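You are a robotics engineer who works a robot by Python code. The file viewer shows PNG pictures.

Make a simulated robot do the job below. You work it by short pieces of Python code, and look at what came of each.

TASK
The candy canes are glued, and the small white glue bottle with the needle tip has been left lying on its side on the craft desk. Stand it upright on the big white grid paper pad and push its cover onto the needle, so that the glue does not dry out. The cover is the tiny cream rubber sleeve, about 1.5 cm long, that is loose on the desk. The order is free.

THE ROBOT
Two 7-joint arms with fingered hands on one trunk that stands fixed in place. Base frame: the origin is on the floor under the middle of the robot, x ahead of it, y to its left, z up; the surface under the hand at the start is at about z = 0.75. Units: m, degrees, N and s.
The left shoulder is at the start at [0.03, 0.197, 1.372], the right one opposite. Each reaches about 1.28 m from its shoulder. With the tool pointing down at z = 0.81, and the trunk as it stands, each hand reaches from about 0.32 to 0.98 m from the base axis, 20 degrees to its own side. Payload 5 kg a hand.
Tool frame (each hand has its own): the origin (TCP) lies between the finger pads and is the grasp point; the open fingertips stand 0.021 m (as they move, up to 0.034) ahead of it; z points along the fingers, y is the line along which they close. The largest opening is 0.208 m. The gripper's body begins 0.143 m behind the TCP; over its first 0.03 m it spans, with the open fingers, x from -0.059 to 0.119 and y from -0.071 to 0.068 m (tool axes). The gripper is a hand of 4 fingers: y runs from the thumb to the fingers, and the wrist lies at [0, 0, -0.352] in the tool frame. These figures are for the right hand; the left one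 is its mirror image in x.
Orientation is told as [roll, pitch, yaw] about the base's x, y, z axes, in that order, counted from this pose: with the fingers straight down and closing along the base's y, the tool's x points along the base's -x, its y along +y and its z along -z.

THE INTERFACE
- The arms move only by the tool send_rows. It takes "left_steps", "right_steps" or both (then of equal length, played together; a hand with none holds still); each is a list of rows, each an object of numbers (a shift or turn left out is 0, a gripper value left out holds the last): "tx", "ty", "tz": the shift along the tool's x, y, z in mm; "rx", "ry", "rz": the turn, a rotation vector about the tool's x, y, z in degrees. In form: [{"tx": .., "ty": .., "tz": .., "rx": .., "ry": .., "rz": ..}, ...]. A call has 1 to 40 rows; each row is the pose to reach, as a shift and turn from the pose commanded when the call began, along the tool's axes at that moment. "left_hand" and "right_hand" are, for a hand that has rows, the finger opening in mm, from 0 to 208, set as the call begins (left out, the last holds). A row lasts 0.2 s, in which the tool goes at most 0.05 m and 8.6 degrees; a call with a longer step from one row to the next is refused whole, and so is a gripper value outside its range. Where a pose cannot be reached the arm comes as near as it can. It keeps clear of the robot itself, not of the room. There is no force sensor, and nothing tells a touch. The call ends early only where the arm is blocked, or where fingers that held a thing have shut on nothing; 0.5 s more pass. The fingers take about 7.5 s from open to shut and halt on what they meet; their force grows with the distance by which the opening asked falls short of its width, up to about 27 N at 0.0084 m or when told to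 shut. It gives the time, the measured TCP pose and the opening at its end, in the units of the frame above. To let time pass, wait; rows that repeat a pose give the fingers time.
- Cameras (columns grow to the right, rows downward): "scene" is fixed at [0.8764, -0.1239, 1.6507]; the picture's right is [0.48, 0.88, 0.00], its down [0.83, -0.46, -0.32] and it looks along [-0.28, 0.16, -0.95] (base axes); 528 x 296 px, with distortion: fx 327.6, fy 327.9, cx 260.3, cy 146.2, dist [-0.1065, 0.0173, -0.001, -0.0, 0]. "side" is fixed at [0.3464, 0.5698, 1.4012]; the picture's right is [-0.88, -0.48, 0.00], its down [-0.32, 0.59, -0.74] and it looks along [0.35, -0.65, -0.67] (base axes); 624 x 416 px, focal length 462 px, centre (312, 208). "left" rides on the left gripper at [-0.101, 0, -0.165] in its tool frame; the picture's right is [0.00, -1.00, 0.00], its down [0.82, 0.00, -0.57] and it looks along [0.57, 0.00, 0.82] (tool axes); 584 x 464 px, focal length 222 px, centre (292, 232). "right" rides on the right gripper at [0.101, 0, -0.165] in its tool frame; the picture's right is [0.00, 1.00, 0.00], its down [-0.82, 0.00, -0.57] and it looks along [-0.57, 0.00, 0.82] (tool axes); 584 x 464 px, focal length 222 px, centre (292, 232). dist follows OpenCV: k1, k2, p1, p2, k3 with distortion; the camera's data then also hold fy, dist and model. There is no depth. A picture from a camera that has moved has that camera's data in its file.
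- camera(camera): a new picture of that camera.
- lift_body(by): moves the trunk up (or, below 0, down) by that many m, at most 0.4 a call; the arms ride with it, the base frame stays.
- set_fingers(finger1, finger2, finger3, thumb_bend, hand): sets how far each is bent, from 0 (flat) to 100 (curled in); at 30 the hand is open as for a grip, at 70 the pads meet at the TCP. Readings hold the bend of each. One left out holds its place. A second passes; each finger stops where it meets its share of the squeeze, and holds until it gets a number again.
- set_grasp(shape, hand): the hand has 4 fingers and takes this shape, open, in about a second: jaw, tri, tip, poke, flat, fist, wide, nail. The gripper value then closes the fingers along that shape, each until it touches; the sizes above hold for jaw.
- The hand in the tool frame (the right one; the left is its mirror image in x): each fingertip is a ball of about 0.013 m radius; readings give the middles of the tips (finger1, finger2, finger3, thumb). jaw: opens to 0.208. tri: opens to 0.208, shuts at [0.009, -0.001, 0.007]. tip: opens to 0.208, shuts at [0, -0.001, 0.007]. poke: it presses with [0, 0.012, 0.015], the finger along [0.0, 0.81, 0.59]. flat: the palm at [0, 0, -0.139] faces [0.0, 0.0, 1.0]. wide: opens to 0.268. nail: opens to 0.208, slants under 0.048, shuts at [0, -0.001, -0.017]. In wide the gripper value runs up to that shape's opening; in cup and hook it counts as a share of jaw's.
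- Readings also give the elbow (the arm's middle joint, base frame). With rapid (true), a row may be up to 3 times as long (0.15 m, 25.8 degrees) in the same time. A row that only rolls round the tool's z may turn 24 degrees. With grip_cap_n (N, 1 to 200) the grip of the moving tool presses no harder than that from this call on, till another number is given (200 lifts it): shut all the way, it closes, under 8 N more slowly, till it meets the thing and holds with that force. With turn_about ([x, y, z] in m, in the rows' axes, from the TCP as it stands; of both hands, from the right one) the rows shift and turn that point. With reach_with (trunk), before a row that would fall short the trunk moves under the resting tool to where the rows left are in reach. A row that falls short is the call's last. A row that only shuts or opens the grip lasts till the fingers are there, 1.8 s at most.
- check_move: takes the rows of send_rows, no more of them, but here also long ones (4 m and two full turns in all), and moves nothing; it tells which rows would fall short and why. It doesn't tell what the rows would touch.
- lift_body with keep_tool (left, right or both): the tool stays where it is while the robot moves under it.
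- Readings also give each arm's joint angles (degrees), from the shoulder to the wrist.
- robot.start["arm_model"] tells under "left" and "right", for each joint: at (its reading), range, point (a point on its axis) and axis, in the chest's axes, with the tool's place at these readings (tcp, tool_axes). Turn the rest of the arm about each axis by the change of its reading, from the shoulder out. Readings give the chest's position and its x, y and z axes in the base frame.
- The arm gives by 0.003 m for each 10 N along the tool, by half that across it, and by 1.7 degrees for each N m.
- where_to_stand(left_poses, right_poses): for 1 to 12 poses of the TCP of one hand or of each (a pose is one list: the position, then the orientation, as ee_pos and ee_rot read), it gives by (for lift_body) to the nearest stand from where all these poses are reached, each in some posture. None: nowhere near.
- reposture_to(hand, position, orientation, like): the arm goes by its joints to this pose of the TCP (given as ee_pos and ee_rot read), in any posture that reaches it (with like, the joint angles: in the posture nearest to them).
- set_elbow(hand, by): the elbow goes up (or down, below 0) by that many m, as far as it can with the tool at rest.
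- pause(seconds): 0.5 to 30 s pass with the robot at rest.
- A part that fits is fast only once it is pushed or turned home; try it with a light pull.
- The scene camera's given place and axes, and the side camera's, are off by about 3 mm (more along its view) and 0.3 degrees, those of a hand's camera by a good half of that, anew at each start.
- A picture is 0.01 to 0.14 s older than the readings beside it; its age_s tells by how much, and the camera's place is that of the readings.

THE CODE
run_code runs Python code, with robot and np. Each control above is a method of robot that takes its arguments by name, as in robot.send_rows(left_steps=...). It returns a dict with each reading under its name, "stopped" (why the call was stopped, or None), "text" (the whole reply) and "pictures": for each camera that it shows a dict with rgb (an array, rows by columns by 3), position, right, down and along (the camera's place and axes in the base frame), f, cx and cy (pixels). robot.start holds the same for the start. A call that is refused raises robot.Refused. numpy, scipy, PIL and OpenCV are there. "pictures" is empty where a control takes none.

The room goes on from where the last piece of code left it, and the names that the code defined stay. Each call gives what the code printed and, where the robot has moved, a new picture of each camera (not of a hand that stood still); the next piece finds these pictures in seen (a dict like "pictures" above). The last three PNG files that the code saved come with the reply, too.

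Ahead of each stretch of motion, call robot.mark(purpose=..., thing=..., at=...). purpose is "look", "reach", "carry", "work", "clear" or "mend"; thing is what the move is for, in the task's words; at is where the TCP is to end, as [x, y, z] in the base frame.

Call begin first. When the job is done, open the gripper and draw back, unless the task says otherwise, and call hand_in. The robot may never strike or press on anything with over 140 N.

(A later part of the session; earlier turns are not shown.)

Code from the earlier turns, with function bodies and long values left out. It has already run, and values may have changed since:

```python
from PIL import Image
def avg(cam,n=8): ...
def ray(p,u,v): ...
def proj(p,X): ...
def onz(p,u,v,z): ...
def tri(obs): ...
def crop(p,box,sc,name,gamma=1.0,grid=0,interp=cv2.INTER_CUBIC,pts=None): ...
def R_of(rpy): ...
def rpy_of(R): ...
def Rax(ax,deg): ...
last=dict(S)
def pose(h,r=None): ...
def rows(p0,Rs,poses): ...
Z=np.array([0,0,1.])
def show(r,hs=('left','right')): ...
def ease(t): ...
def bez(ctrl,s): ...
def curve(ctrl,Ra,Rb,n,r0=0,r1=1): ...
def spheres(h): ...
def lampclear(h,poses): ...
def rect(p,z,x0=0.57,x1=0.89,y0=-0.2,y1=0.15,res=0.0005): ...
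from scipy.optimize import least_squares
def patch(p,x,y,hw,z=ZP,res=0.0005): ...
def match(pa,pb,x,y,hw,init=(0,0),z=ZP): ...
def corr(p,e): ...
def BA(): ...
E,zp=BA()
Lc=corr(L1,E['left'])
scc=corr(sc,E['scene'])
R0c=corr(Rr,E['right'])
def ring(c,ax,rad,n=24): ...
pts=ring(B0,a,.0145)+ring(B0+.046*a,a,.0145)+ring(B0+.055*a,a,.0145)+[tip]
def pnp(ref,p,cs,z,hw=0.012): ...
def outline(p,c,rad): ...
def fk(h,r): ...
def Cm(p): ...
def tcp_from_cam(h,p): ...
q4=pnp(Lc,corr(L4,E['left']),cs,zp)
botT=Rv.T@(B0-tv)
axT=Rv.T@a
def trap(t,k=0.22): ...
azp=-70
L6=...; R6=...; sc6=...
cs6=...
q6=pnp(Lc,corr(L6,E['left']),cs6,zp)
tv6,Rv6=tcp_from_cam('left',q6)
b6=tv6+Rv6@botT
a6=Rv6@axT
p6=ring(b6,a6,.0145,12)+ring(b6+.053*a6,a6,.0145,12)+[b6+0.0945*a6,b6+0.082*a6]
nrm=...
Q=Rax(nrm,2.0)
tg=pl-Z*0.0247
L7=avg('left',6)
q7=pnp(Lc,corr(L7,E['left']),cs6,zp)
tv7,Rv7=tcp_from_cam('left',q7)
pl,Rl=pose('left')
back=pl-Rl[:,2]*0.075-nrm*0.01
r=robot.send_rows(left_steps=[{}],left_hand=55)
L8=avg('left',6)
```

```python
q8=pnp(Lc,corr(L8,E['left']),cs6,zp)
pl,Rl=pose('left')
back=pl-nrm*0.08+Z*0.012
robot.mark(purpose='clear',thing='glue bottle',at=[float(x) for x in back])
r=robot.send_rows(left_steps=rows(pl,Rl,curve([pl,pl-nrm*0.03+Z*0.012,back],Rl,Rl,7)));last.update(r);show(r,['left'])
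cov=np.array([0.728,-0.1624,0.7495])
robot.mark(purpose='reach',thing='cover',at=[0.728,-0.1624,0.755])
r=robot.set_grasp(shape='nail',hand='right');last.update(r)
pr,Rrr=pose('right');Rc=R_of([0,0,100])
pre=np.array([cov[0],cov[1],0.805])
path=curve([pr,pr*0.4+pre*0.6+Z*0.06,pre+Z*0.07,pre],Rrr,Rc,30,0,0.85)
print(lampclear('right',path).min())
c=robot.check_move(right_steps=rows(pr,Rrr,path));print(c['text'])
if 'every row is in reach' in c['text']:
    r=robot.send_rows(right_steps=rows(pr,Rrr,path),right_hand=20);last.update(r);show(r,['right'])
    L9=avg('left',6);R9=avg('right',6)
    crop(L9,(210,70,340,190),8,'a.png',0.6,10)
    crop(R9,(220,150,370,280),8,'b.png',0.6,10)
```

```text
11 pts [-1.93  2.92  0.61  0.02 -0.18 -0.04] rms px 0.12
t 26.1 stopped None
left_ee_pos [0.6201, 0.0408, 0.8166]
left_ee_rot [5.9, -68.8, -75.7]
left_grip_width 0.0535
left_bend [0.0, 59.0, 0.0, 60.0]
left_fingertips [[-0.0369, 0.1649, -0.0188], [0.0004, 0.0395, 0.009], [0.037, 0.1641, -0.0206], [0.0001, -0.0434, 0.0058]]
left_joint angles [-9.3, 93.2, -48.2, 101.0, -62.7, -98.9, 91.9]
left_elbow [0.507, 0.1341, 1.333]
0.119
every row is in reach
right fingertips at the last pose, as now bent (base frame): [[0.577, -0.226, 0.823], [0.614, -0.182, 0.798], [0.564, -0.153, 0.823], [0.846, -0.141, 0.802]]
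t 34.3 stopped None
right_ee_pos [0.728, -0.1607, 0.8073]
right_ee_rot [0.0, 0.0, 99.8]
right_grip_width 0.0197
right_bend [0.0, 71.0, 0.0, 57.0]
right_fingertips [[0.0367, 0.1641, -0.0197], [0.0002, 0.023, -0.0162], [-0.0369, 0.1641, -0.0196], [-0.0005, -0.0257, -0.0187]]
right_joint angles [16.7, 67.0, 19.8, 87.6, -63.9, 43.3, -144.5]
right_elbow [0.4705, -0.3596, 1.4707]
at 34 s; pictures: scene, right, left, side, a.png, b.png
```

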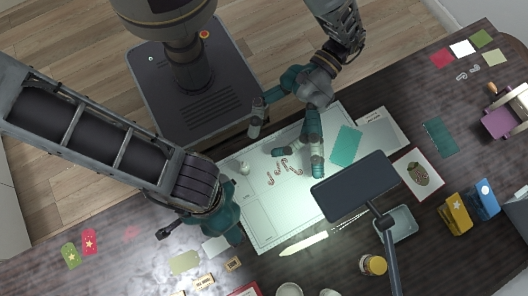

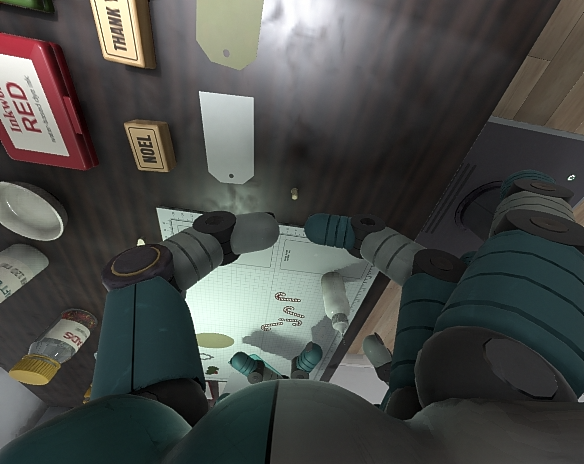

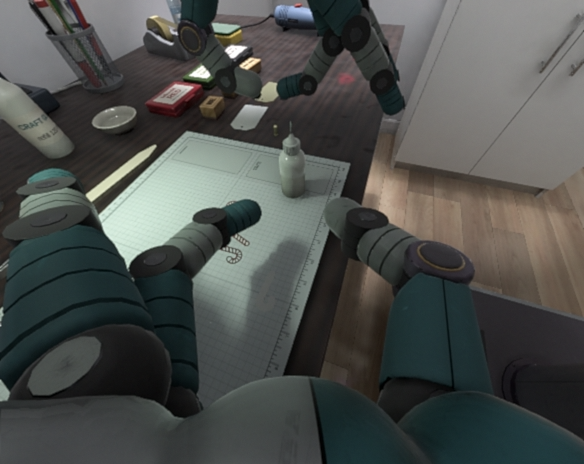

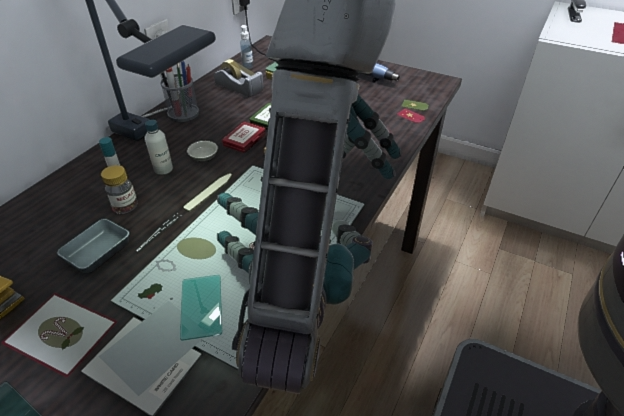

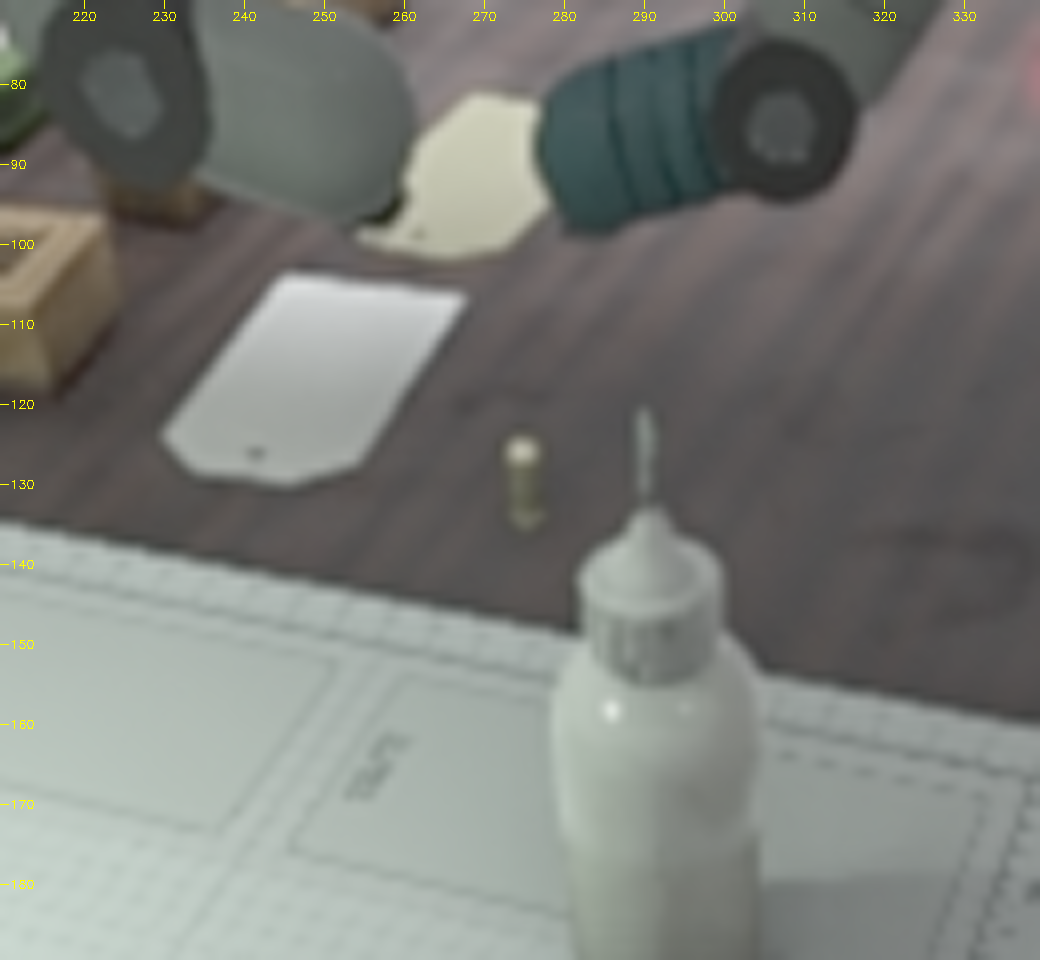

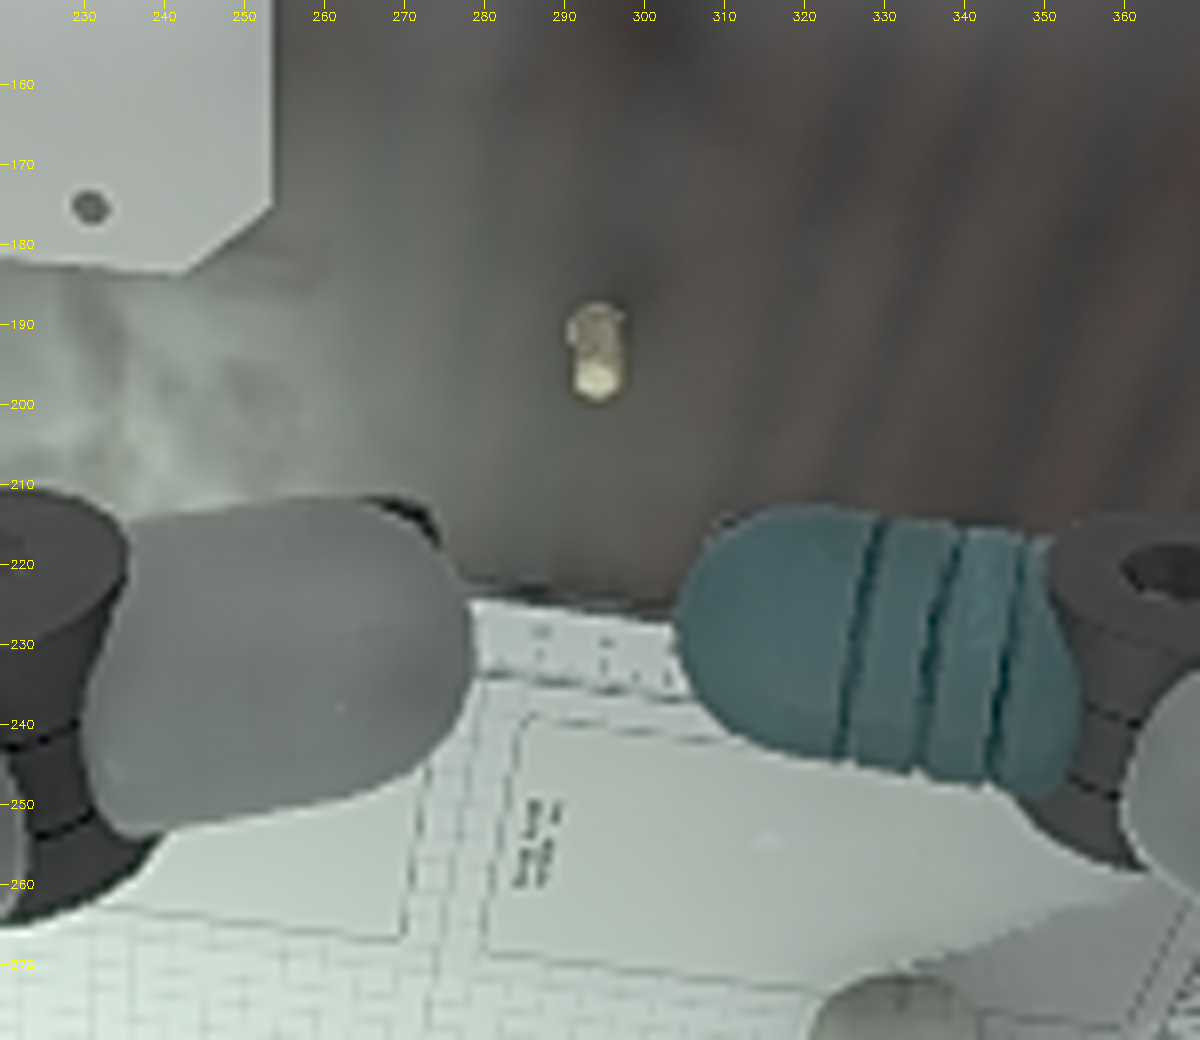

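```python
cs9=[(0.85,-0.055),(0.86,-0.11),(0.85,-0.1),(0.735,-0.1),(0.732,-0.055),(0.605,-0.108),(0.605,-0.07),(0.605,-0.035),(0.857,-0.02),(0.857,0.0),(0.722,0.088),(0.632,0.1),(0.605,0.09),(0.8,-0.11),(0.72,-0.075)]
q9=pnp(Lc,corr(L9,E['left']+np.array([-1,3,0,0,0,0])),cs9,zp)
csR=[(0.722,0.088),(0.71,0.075),(0.68,0.066),(0.70,0.035),(0.72,0.004),(0.692,0.01),(0.732,-0.055),(0.72,-0.075),(0.735,-0.095),(0.862,-0.11),(0.632,0.1),(0.605,0.0),(0.605,0.04),(0.605,-0.035)]
g9=pnp(Lc,corr(R9,E['right']),csR,zp)
tR,RR=tcp_from_cam('right',g9);print('right tcp by cam',tR,rpy_of(RR))
print('needle tip',tri([(q8,289.4,167.5),(q9,290.5,121.8)]))
print('cover dome',tri([(q9,275.3,126.5),(g9,294.6,197.2),(q6,272.4,166.0),(Lc,408.7,223.8)]))
print('cover foot',tri([(q9,275.9,134.3),(g9,294.5,191.0),(q6,273,173.3),(Lc,406.4,215.8)]))
print('tag hole',tri([(q9,242,126.6),(g9,231.3,175.8)]))
pr,Rrr=pose('right')
ft=np.array(last['right_fingertips'])
for nm,t0,R_ in (('cam',tR,RR),):
    o=[np.vstack([outline(p_,t0+R_@ft[1],.013),outline(p_,t0+R_@ft[3],.0145)]) for p_ in (q9,g9)]
crop(L9,(230,68,310,140),14,'a.png',0.6,10,pts=o[0])
crop(R9,(240,180,345,255),11,'b.png',0.6,10,pts=o[1])
crop(R9,(310,265,365,345),12,'c.png',0.8,10)
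```

```text
9 pts [ 0.3  -0.28  1.85 -0.1  -0.26 -0.13] rms px 0.06
6 pts [-6.1  -0.68 -1.35  0.21  0.15  0.03] rms px 0.05
right tcp by cam [ 0.73037968 -0.16145126  0.80814086] [ 0.32966574  0.11517088 99.67985219]
needle tip (array([ 0.65426799, -0.04338097,  0.84944052]), [array([0.01, 0.  ]), array([-0.01, -0.  ])])
cover dome (array([ 0.72753669, -0.16171191,  0.76449251]), [array([0.04, 0.1 ]), array([-0.09,  0.  ]), array([0.01, 0.16]), array([0.15, 0.25])])
cover foot (array([ 0.72793376, -0.16225755,  0.75041456]), [array([0.16, 0.03]), array([-0.45, -0.03]), array([-0.08,  0.01]), array([-0.23,  0.16])])
tag hole (array([ 0.79531247, -0.16781699,  0.74958359]), [array([0.04, 0.01]), array([-0.06,  0.02])])
at 34 s; pictures: a.png, b.png, c.png
```

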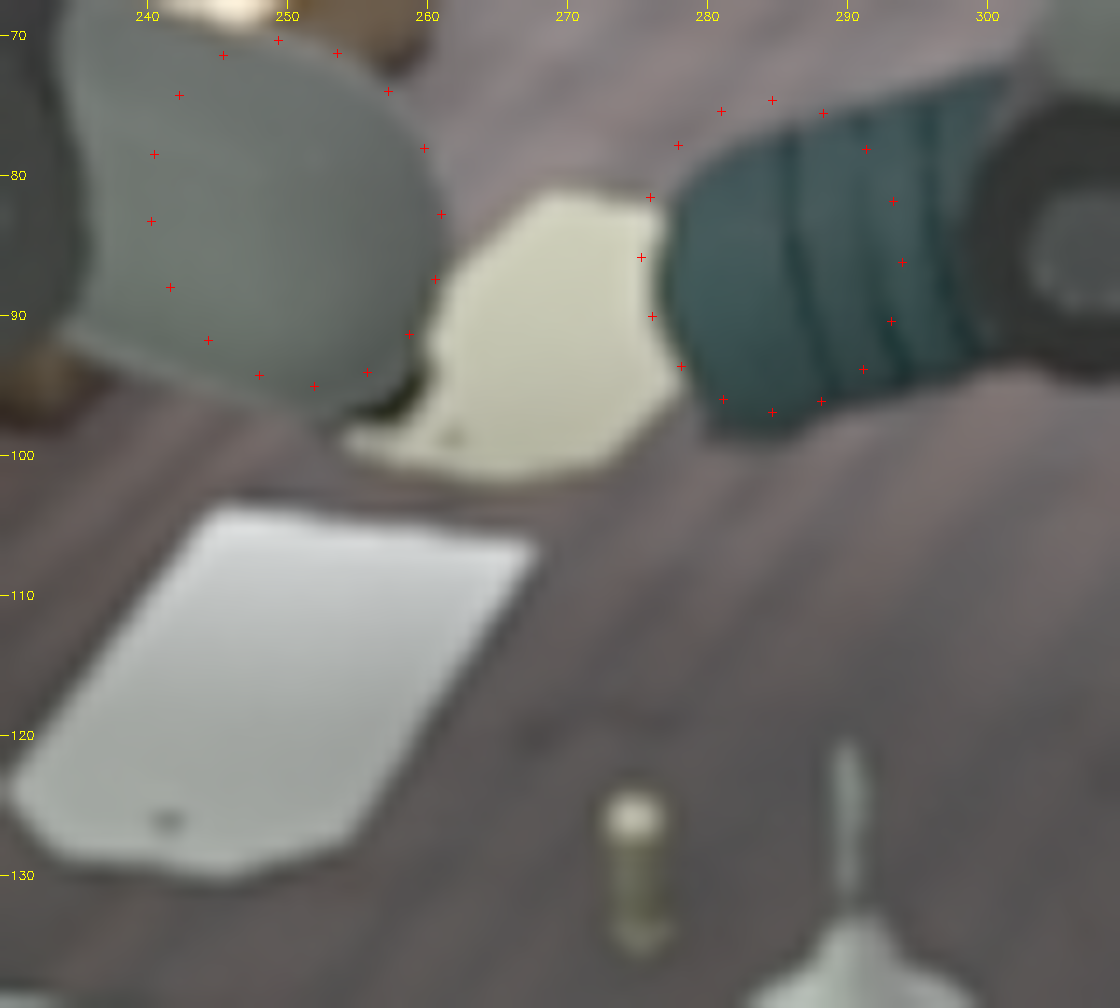

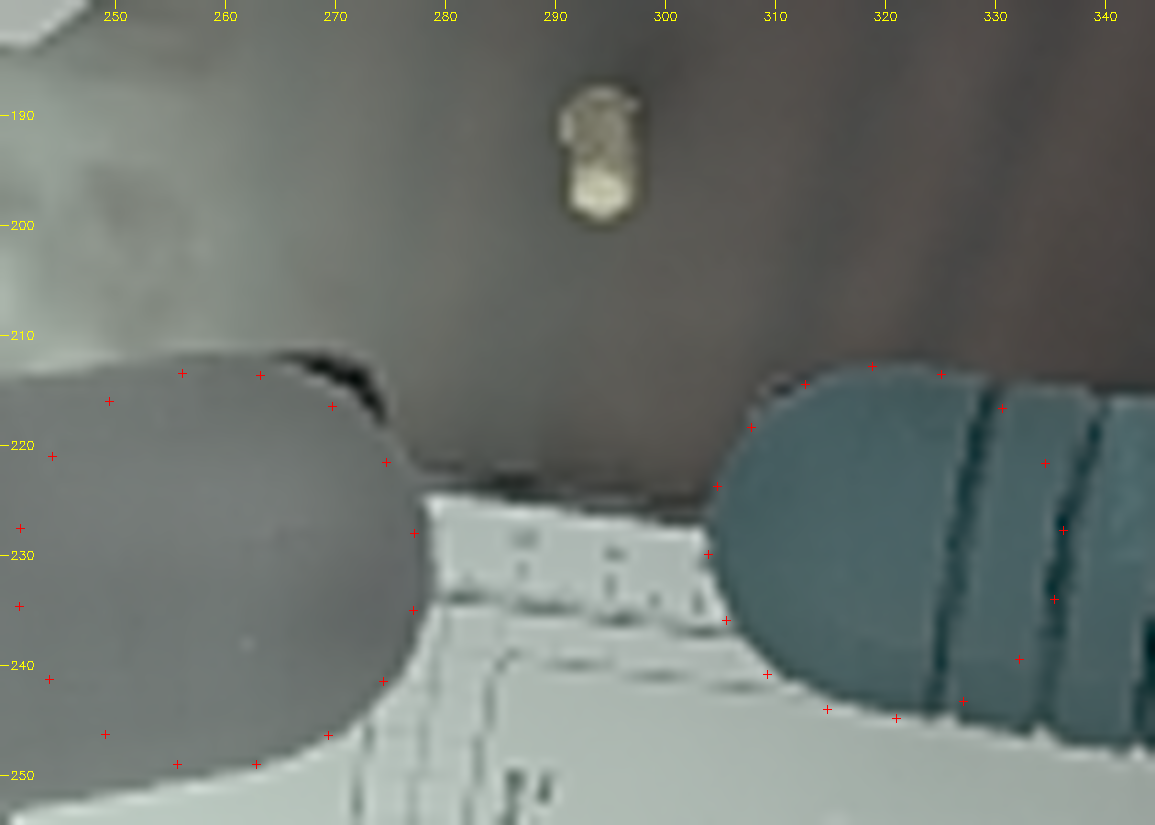

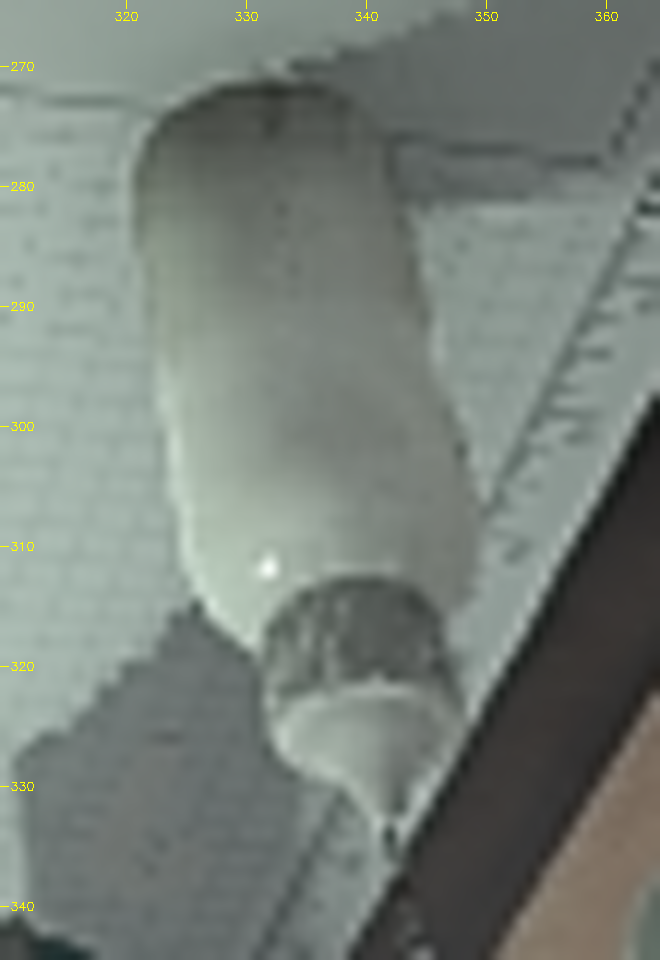

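```python
def fitball(obs,c0,r0):
    def res(x):
        o_=[]
        for p,uvs in obs:
            for u,v in uvs:
                o,d=ray(p,u+.5,v+.5);w=x[:3]-o;o_.append((np.linalg.norm(w-d*(w@d))-x[3])*1000)
        return o_
    s=least_squares(res,[*c0,r0],x_scale=1e-3);print(s.x.round(4),np.round(s.fun,1));return s.x
fb=fitball([(q9,[(276.7,87.5),(278,81),(281,78),(285,76.7),(278,93)]),(g9,[(303.7,228.5),(307,219),(313,213.7),(321,212.3),(309,240.5),(315,243)])],tR+RR@ft[1],.013)
tb=fitball([(q9,[(261.5,85.5),(260,79),(256,74),(250,71.3),(260.3,90)]),(g9,[(279,231),(277,222),(276,240),(269,247),(262,249.7),(258,211.6)])],tR+RR@ft[3],.015)
print('nail f',tri([(q9,280.3,99),(g9,309,220)]));print('nail t',tri([(q9,259.5,96.5),(g9,274,219)]))
dd=fb[:3]-tb[:3];dd/=np.linalg.norm(dd)
mid=((fb[:3]-dd*fb[3])+(tb[:3]+dd*tb[3]))/2
print(mid,dd,RR.T@(mid-tR))
for uv in [(280.5,99.3),(258,98)]:
    o,d=ray(q9,*uv);X=o+d*((mid-o)@RR[:,0])/(d@RR[:,0]);print(X,RR.T@(X-mid))
```

```text
[ 0.7069 -0.165   0.8225  0.0129] [-1.  -0.3 -0.3 -0.1 -0.9  0.9  0.4  0.3 -0.1  1.   0.1]
[ 0.7559 -0.1558  0.8249  0.0154] [-0.1 -0.1 -0.3  0.  -0.8  0.5  0.5  0.  -0.1  0.1  0.1]
nail f (array([ 0.71558016, -0.16296238,  0.80814701]), [array([-0.,  0.]), array([ 0.01, -0.  ])])
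nail t (array([ 0.74641469, -0.15933245,  0.80930781]), [array([0.44, 0.07]), array([-0.7 ,  0.23])])
[ 0.73023328 -0.16066128  0.82361482] [-0.98166341 -0.18424601 -0.04889132] [-0.00077225  0.00010053 -0.01547536]
[ 0.71540686 -0.16322282  0.80763434] [-2.69343682e-17  1.49538370e-02  1.60669649e-02]
[ 0.74898542 -0.1574949   0.80782692] [-3.79606458e-17 -1.91080845e-02  1.56783892e-02]
at 34 s; pictures: none, as the robot has not moved
```

```python
pr,Rrr=pose('right')
tg=pr+np.array([-0.0025,-0.0012,-0.057])
robot.mark(purpose='reach',thing='cover',at=[float(x) for x in tg])
r=robot.send_rows(right_steps=rows(pr,Rrr,curve([pr,tg+Z*0.02,tg],Rrr,Rrr,8)),right_hand=16);last.update(r);show(r,['right'])
print(tg)
L10=avg('left',8);R10=avg('right',8)
g10=pnp(Lc,corr(R10,E['right']+np.array([-5,0,0,0,0,0])),csR,zp)
tR,RR=tcp_from_cam('right',g10);print('right tcp by cam',tR,rpy_of(RR))
crop(L10,(250,105,300,150),20,'a.png',0.6,5)
crop(R10,(262,200,322,255),18,'b.png',0.6,5)
```

```text
t 36.3 stopped None
right_ee_pos [0.726, -0.1623, 0.7487]
right_ee_rot [0.1, -0.1, 99.8]
right_grip_width 0.0155
right_bend [1.0, 72.0, 0.0, 58.0]
right_fingertips [[0.0368, 0.1613, -0.0153], [0.0002, 0.0212, -0.0151], [-0.0373, 0.1637, -0.0193], [0.0002, -0.0242, -0.0185]]
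right_joint angles [17.4, 72.4, 18.4, 84.2, -66.7, 41.1, -143.6]
right_elbow [0.4811, -0.3518, 1.4279]
[ 0.7255 -0.1619  0.7503]
10 pts [-0.97 -1.28  1.   -0.01  0.32  0.07] rms px 0.11
right tcp by cam [ 0.72803388 -0.16099403  0.74927386] [ 0.41377707 -0.0998022  99.75623445]
at 36 s; pictures: scene, right, side, a.png, b.png
```

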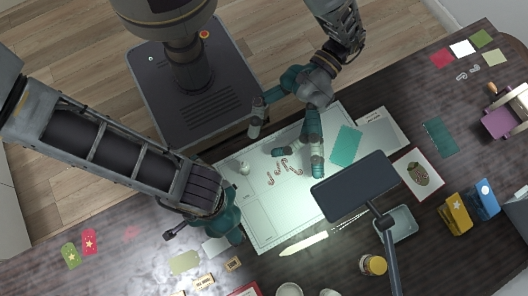

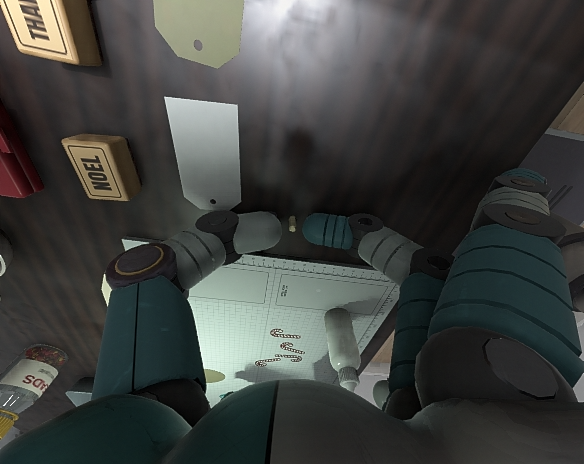

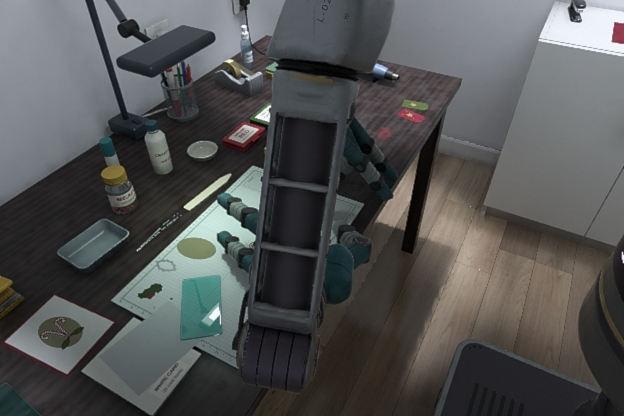

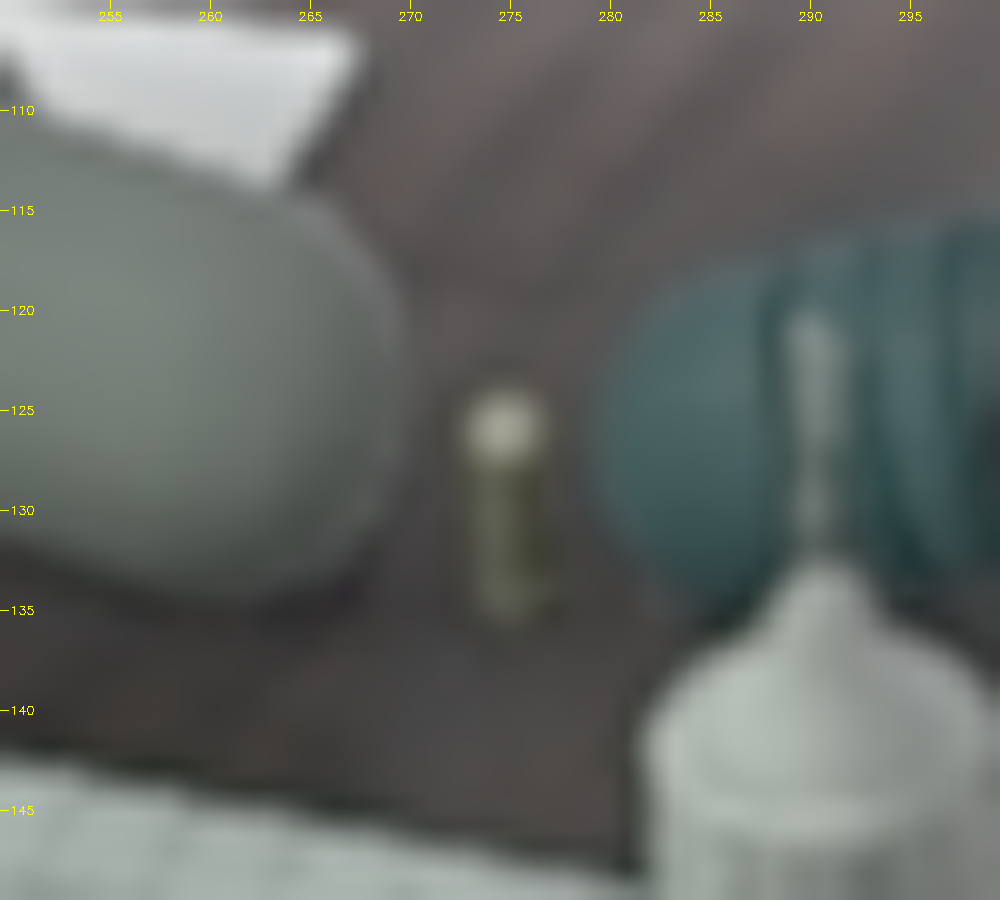

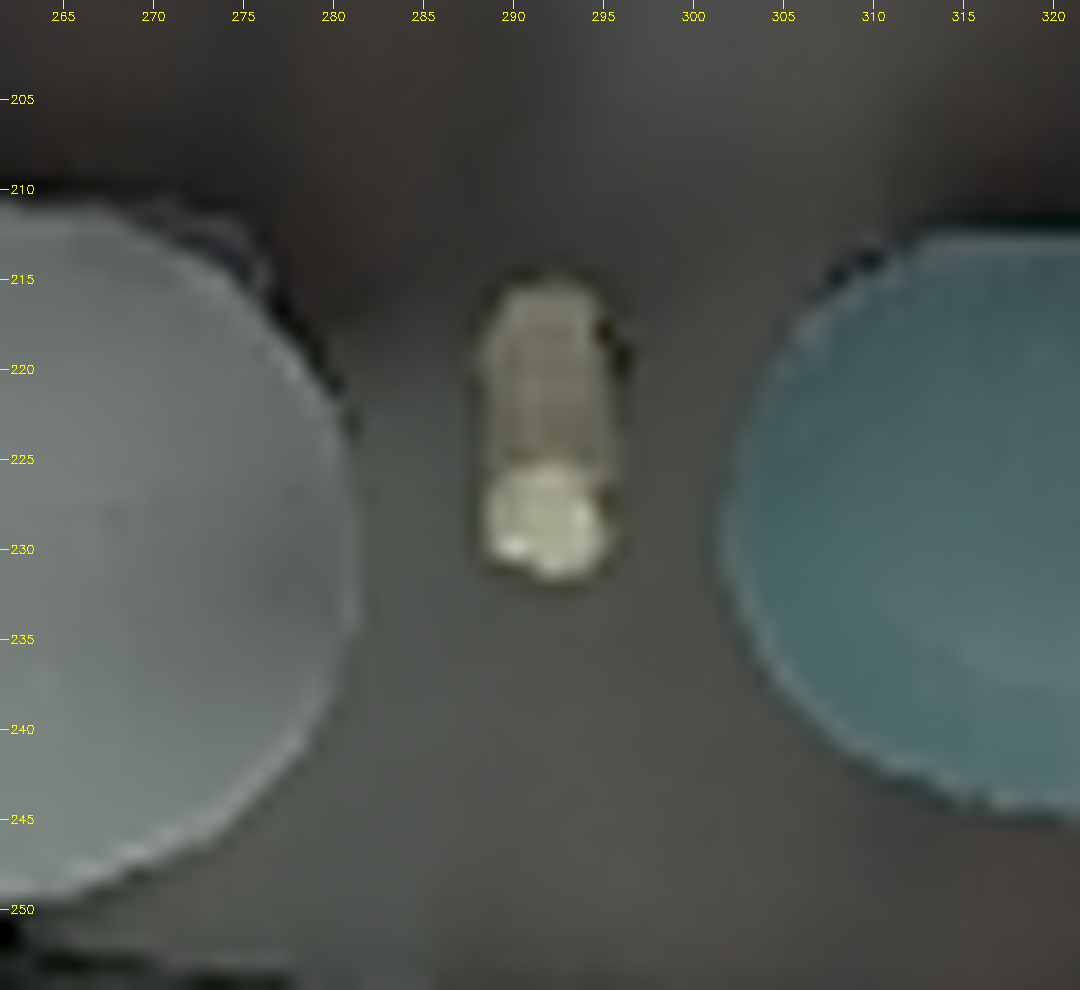

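```python
print('top',tri([(q9,275.2,126.5),(g10,292.5,229.1)]))
print('mid',tri([(q9,275.1,125.8),(g10,292.0,230.0)]))
pr,Rrr=pose('right')
robot.mark(purpose='reach',thing='cover',at=[float(x) for x in pr])
r=robot.send_rows(right_steps=[dict(tz=0.6,ty=0.2)]*2,right_hand=0,grip_cap_n=5);last.update(r);show(r,['right'])
L11=avg('left',8);R11=avg('right',8)
crop(L11,(250,105,300,150),20,'a.png',0.6,5)
crop(R11,(262,200,322,255),18,'b.png',0.6,5)
```

```text
top (array([ 0.72765058, -0.16119083,  0.76495918]), [array([-0.08, -0.01]), array([ 0.15, -0.04])])
mid (array([ 0.72787984, -0.16114209,  0.76615854]), [array([-0.19, -0.01]), array([ 0.37, -0.09])])
t 37.8 stopped None
right_ee_pos [0.7237, -0.1638, 0.7509]
right_ee_rot [1.0, 0.2, 100.0]
right_grip_width 0.0022
right_bend [9.0, 74.0, 11.0, 85.0]
right_fingertips [[0.0371, 0.1475, -0.0054], [-0.0004, 0.0126, -0.016], [-0.0361, 0.1469, -0.0061], [0.0006, -0.0165, -0.0192]]
right_joint angles [17.4, 72.7, 18.8, 83.4, -65.8, 42.5, -144.9]
right_elbow [0.4814, -0.3514, 1.4281]
at 38 s; pictures: scene, right, side, a.png, b.png
```

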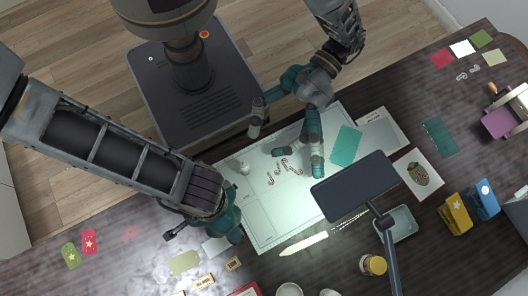

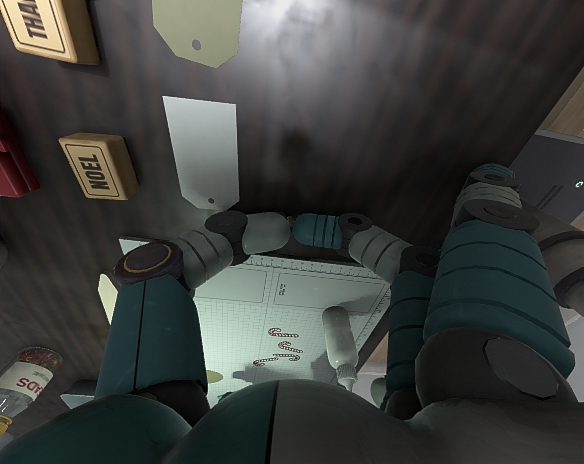

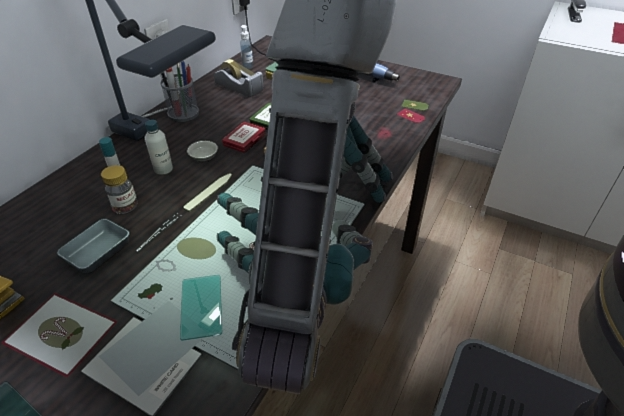

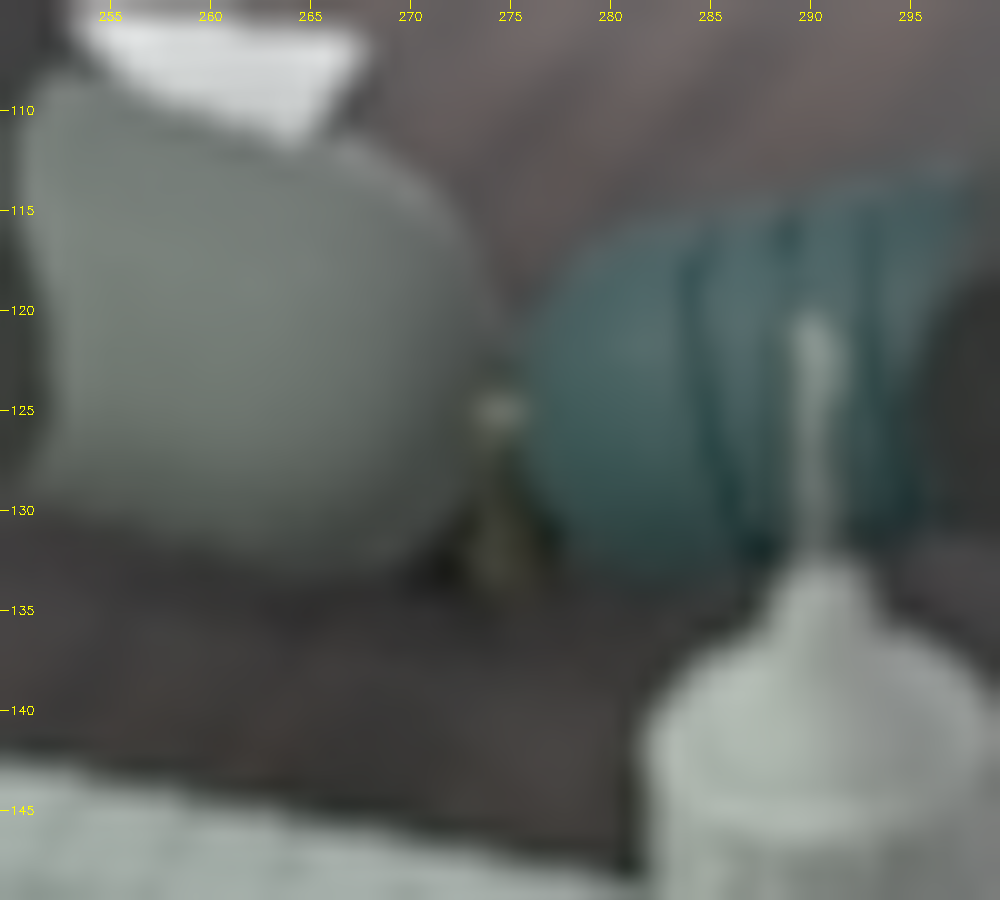

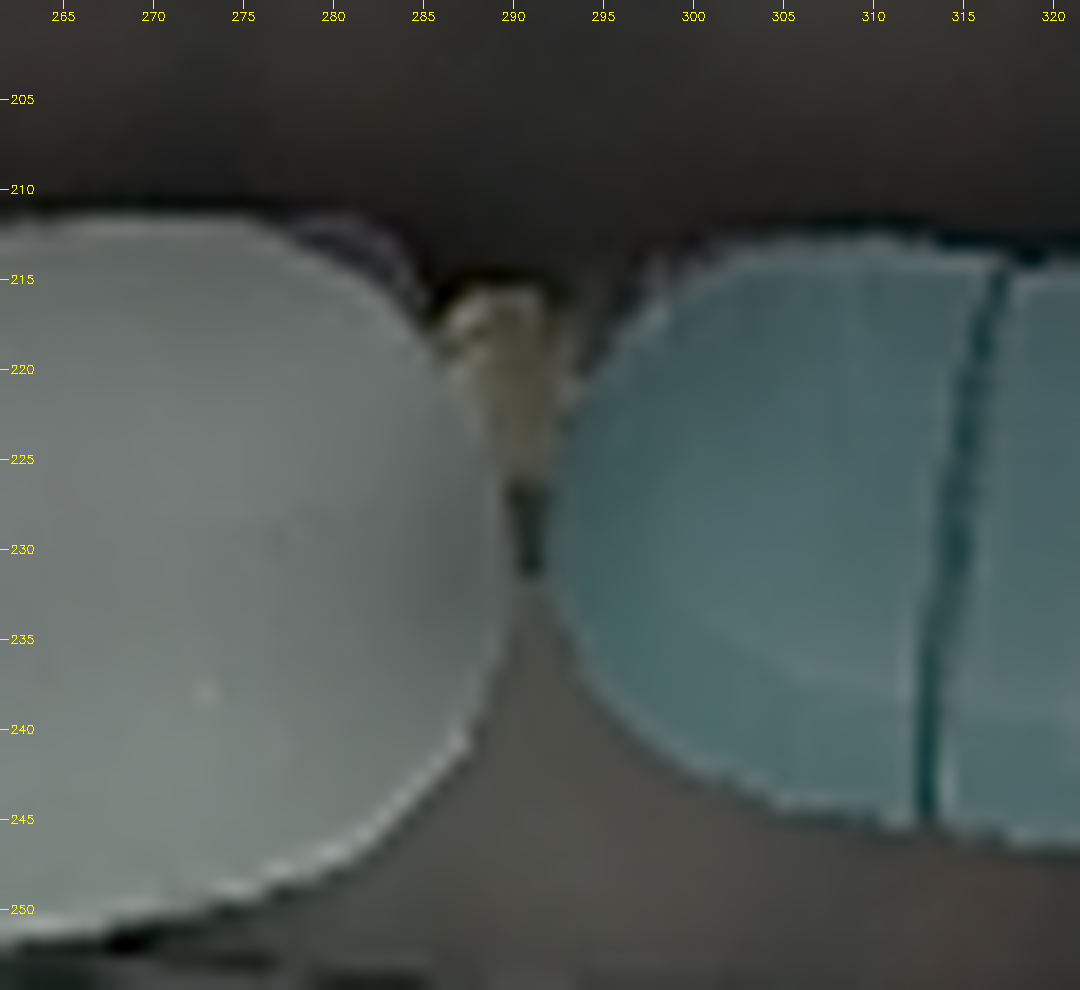

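```python
pr,Rrr=pose('right')
needle=np.array([0.6543,-0.0434,0.8497])
robot.mark(purpose='carry',thing='cover',at=[0.652,-0.045,0.853])
r=robot.send_rows(right_steps=[dict(tz=-z) for z in (7,15,23,30)]);last.update(r);show(r,['right'])
L12=avg('left',8);R12=avg('right',8)
crop(L12,(248,85,298,130),20,'a.png',0.6,5)
crop(R12,(262,200,322,255),18,'b.png',0.6,5)
```

```text
t 39.2 stopped None
right_ee_pos [0.7265, -0.163, 0.7789]
right_ee_rot [-0.2, 0.1, 100.2]
right_grip_width 0.0022
right_bend [12.0, 74.0, 21.0, 85.0]
right_fingertips [[0.0367, 0.1437, -0.003], [-0.0004, 0.0126, -0.016], [-0.0377, 0.1311, 0.003], [0.0006, -0.0165, -0.0192]]
right_joint angles [17.2, 69.5, 19.1, 86.6, -65.9, 41.8, -143.9]
right_elbow [0.4761, -0.3561, 1.452]
at 39 s; pictures: scene, right, side, a.png, b.png
```

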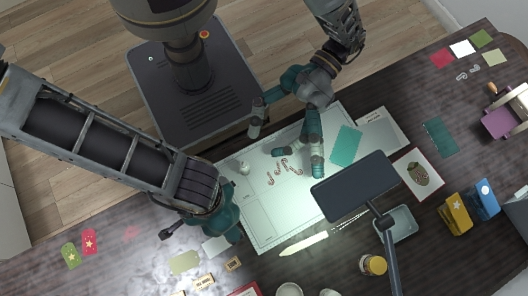

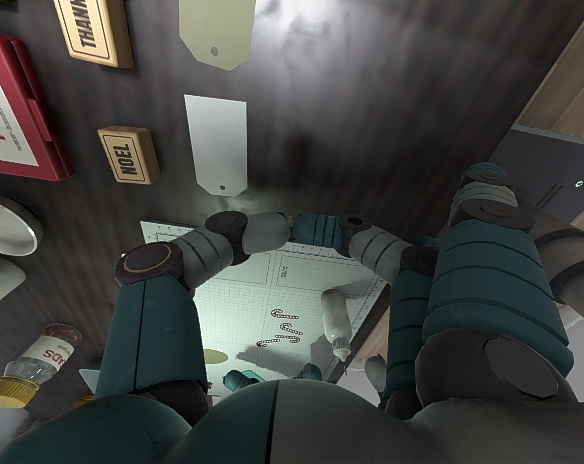

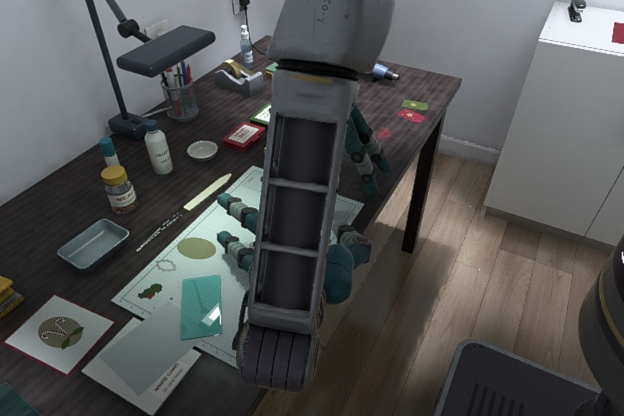

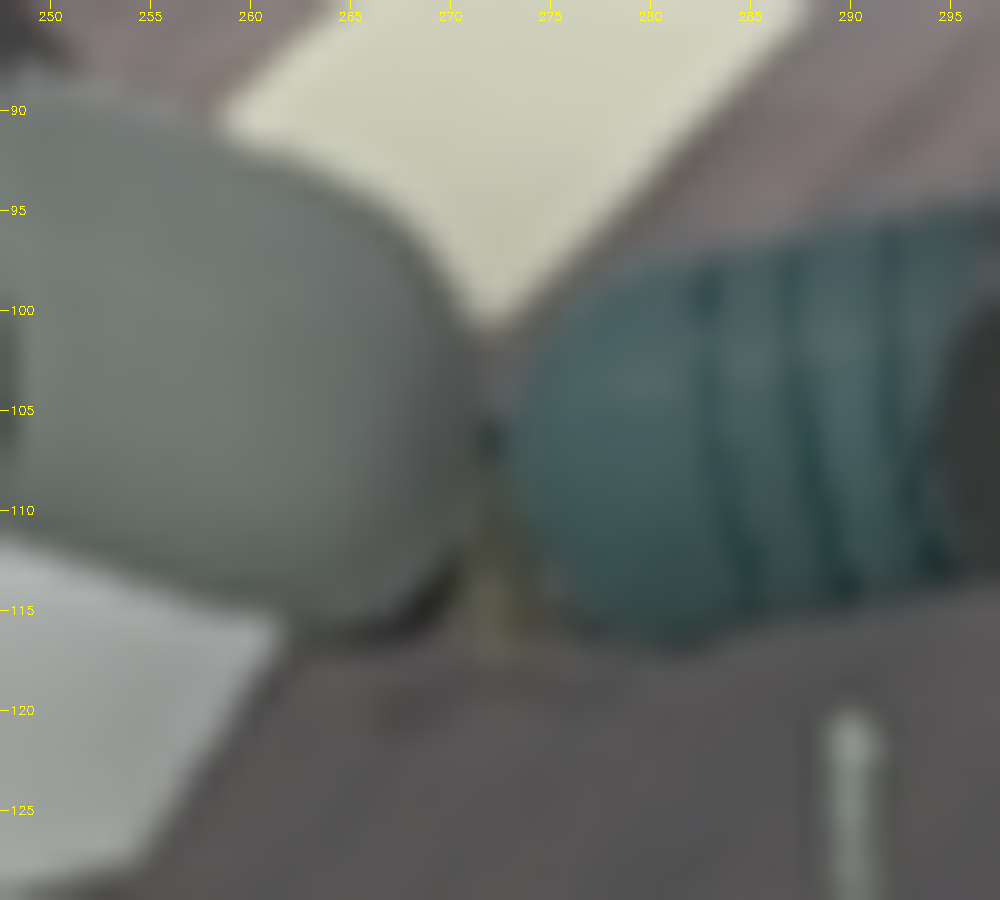

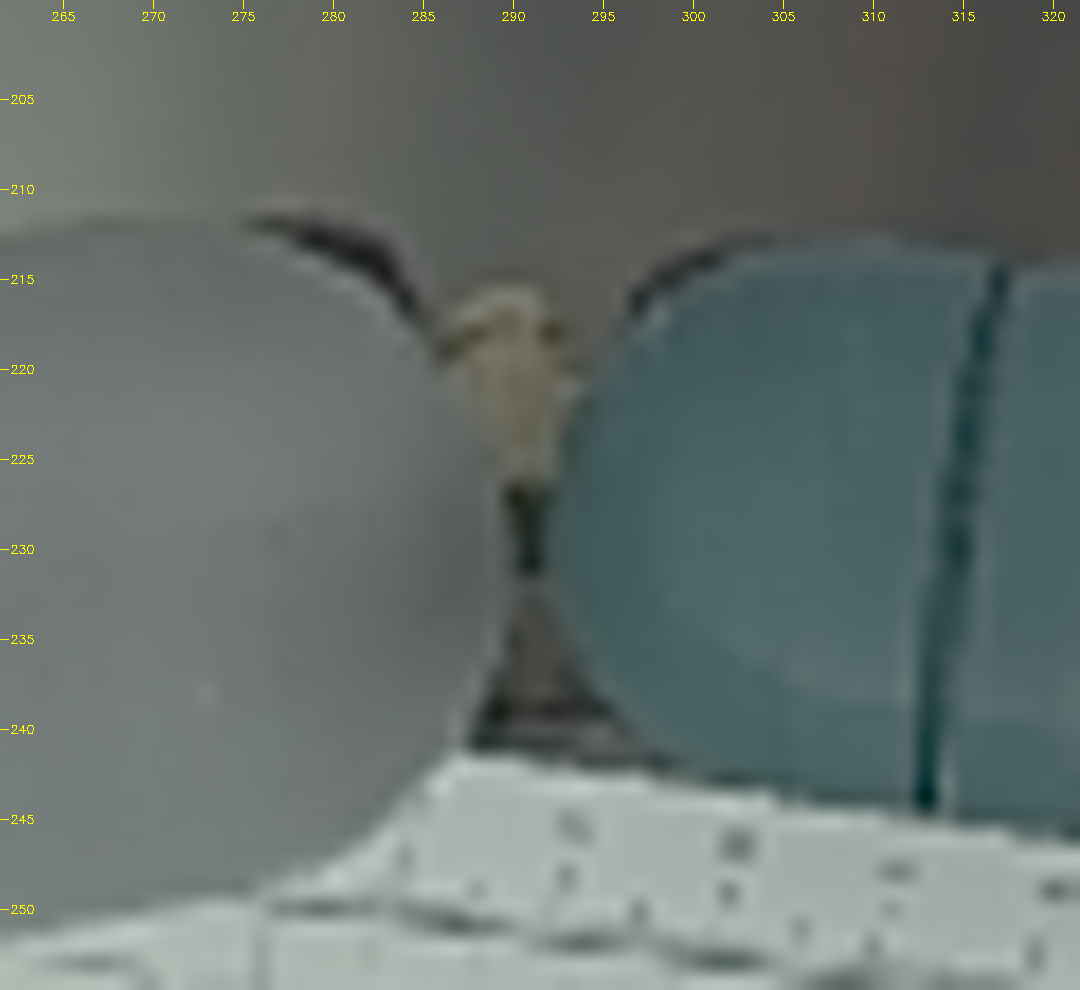

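```python
g12=pnp(Lc,corr(R12,E['right']+np.array([-5,0,0,0,0,0])),csR,zp)
tR,RR=tcp_from_cam('right',g12);print('right tcp by cam',tR,rpy_of(RR))
foot,e_=tri([(q9,272.8,116.3),(g12,290.1,220.2)]);top,e2=tri([(q9,272.5,107.3),(g12,291.5,229.4)])
print(foot,e_,top,e2,RR.T@(foot-tR),RR.T@(top-tR))
footT=RR.T@(foot-tR)
pr,Rrr=pose('right')
Q=Rax(-RR[:,0],3.8)
dp=needle+Z*0.010-(Q@RR@footT)-tR
tg=pr+dp;print(tg,rpy_of(Q@Rrr))
path=curve([pr,pr+Z*0.09,np.array([*(pr*0.5+tg*0.5)[:2],0.895]),tg+Z*0.035,tg],Rrr,Q@Rrr,15,0,0.8)
print([(round(float(np.linalg.norm((p-tg)[:2])),3),round(float(p[2]),3)) for p,R in path],lampclear('right',path).min())
c=robot.check_move(right_steps=rows(pr,Rrr,path));print(c['text'])
if 'every row is in reach' in c['text']:
    robot.mark(purpose='carry',thing='cover',at=[float(x) for x in tg-Z*0.008])
    r=robot.send_rows(right_steps=rows(pr,Rrr,path));last.update(r);show(r,['right'])
    L13=avg('left',12);R13=avg('right',12)
    crop(L13,(265,90,315,145),18,'a.png',0.6,5)
    crop(R13,(265,185,317,240),18,'b.png',0.8,5)
```

```text
11 pts [-0.92  0.85 -0.04  0.13  0.25  0.09] rms px 0.43
right tcp by cam [ 0.72812706 -0.16265009  0.77952568] [2.07704638e-01 8.18184000e-02 1.00056308e+02]
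[ 0.72993757 -0.16198041  0.78095531] [array([0.16, 0.01]), array([-0.29,  0.07])] [ 0.72877153 -0.16200641  0.79493219] [array([0.19, 0.02]), array([-0.35,  0.09])] [-0.00034121 -0.00189444 -0.00143701] [-0.00049926 -0.00069111 -0.01540999]
[ 0.65077318 -0.04443524  0.8577737 ] [3.59998934e+00 9.04370361e-02 1.00200889e+02]
[(0.141, 0.783), (0.14, 0.794), (0.137, 0.81), (0.13, 0.829), (0.119, 0.847), (0.102, 0.863), (0.081, 0.874), (0.059, 0.881), (0.039, 0.883), (0.022, 0.881), (0.01, 0.876), (0.004, 0.869), (0.001, 0.863), (0.0, 0.859), (0.0, 0.858)] 0.074
every row is in reach
right fingertips at the last pose, as now bent (base frame): [[0.515, -0.106, 0.871], [0.638, -0.047, 0.875], [0.514, -0.031, 0.864], [0.668, -0.041, 0.876]]
t 43.0 stopped None
right_ee_pos [0.6491, -0.0435, 0.8583]
right_ee_rot [3.5, -0.1, 99.9]
right_grip_width 0.0021
right_bend [12.0, 74.0, 21.0, 85.0]
right_fingertips [[0.0367, 0.1437, -0.003], [-0.0004, 0.0126, -0.016], [-0.0377, 0.1311, 0.003], [0.0006, -0.0165, -0.0192]]
right_joint angles [8.0, 64.0, 21.7, 97.3, -62.6, 46.1, -131.7]
right_elbow [0.4736, -0.3023, 1.5212]
at 43 s; pictures: scene, right, side, a.png, b.png
```

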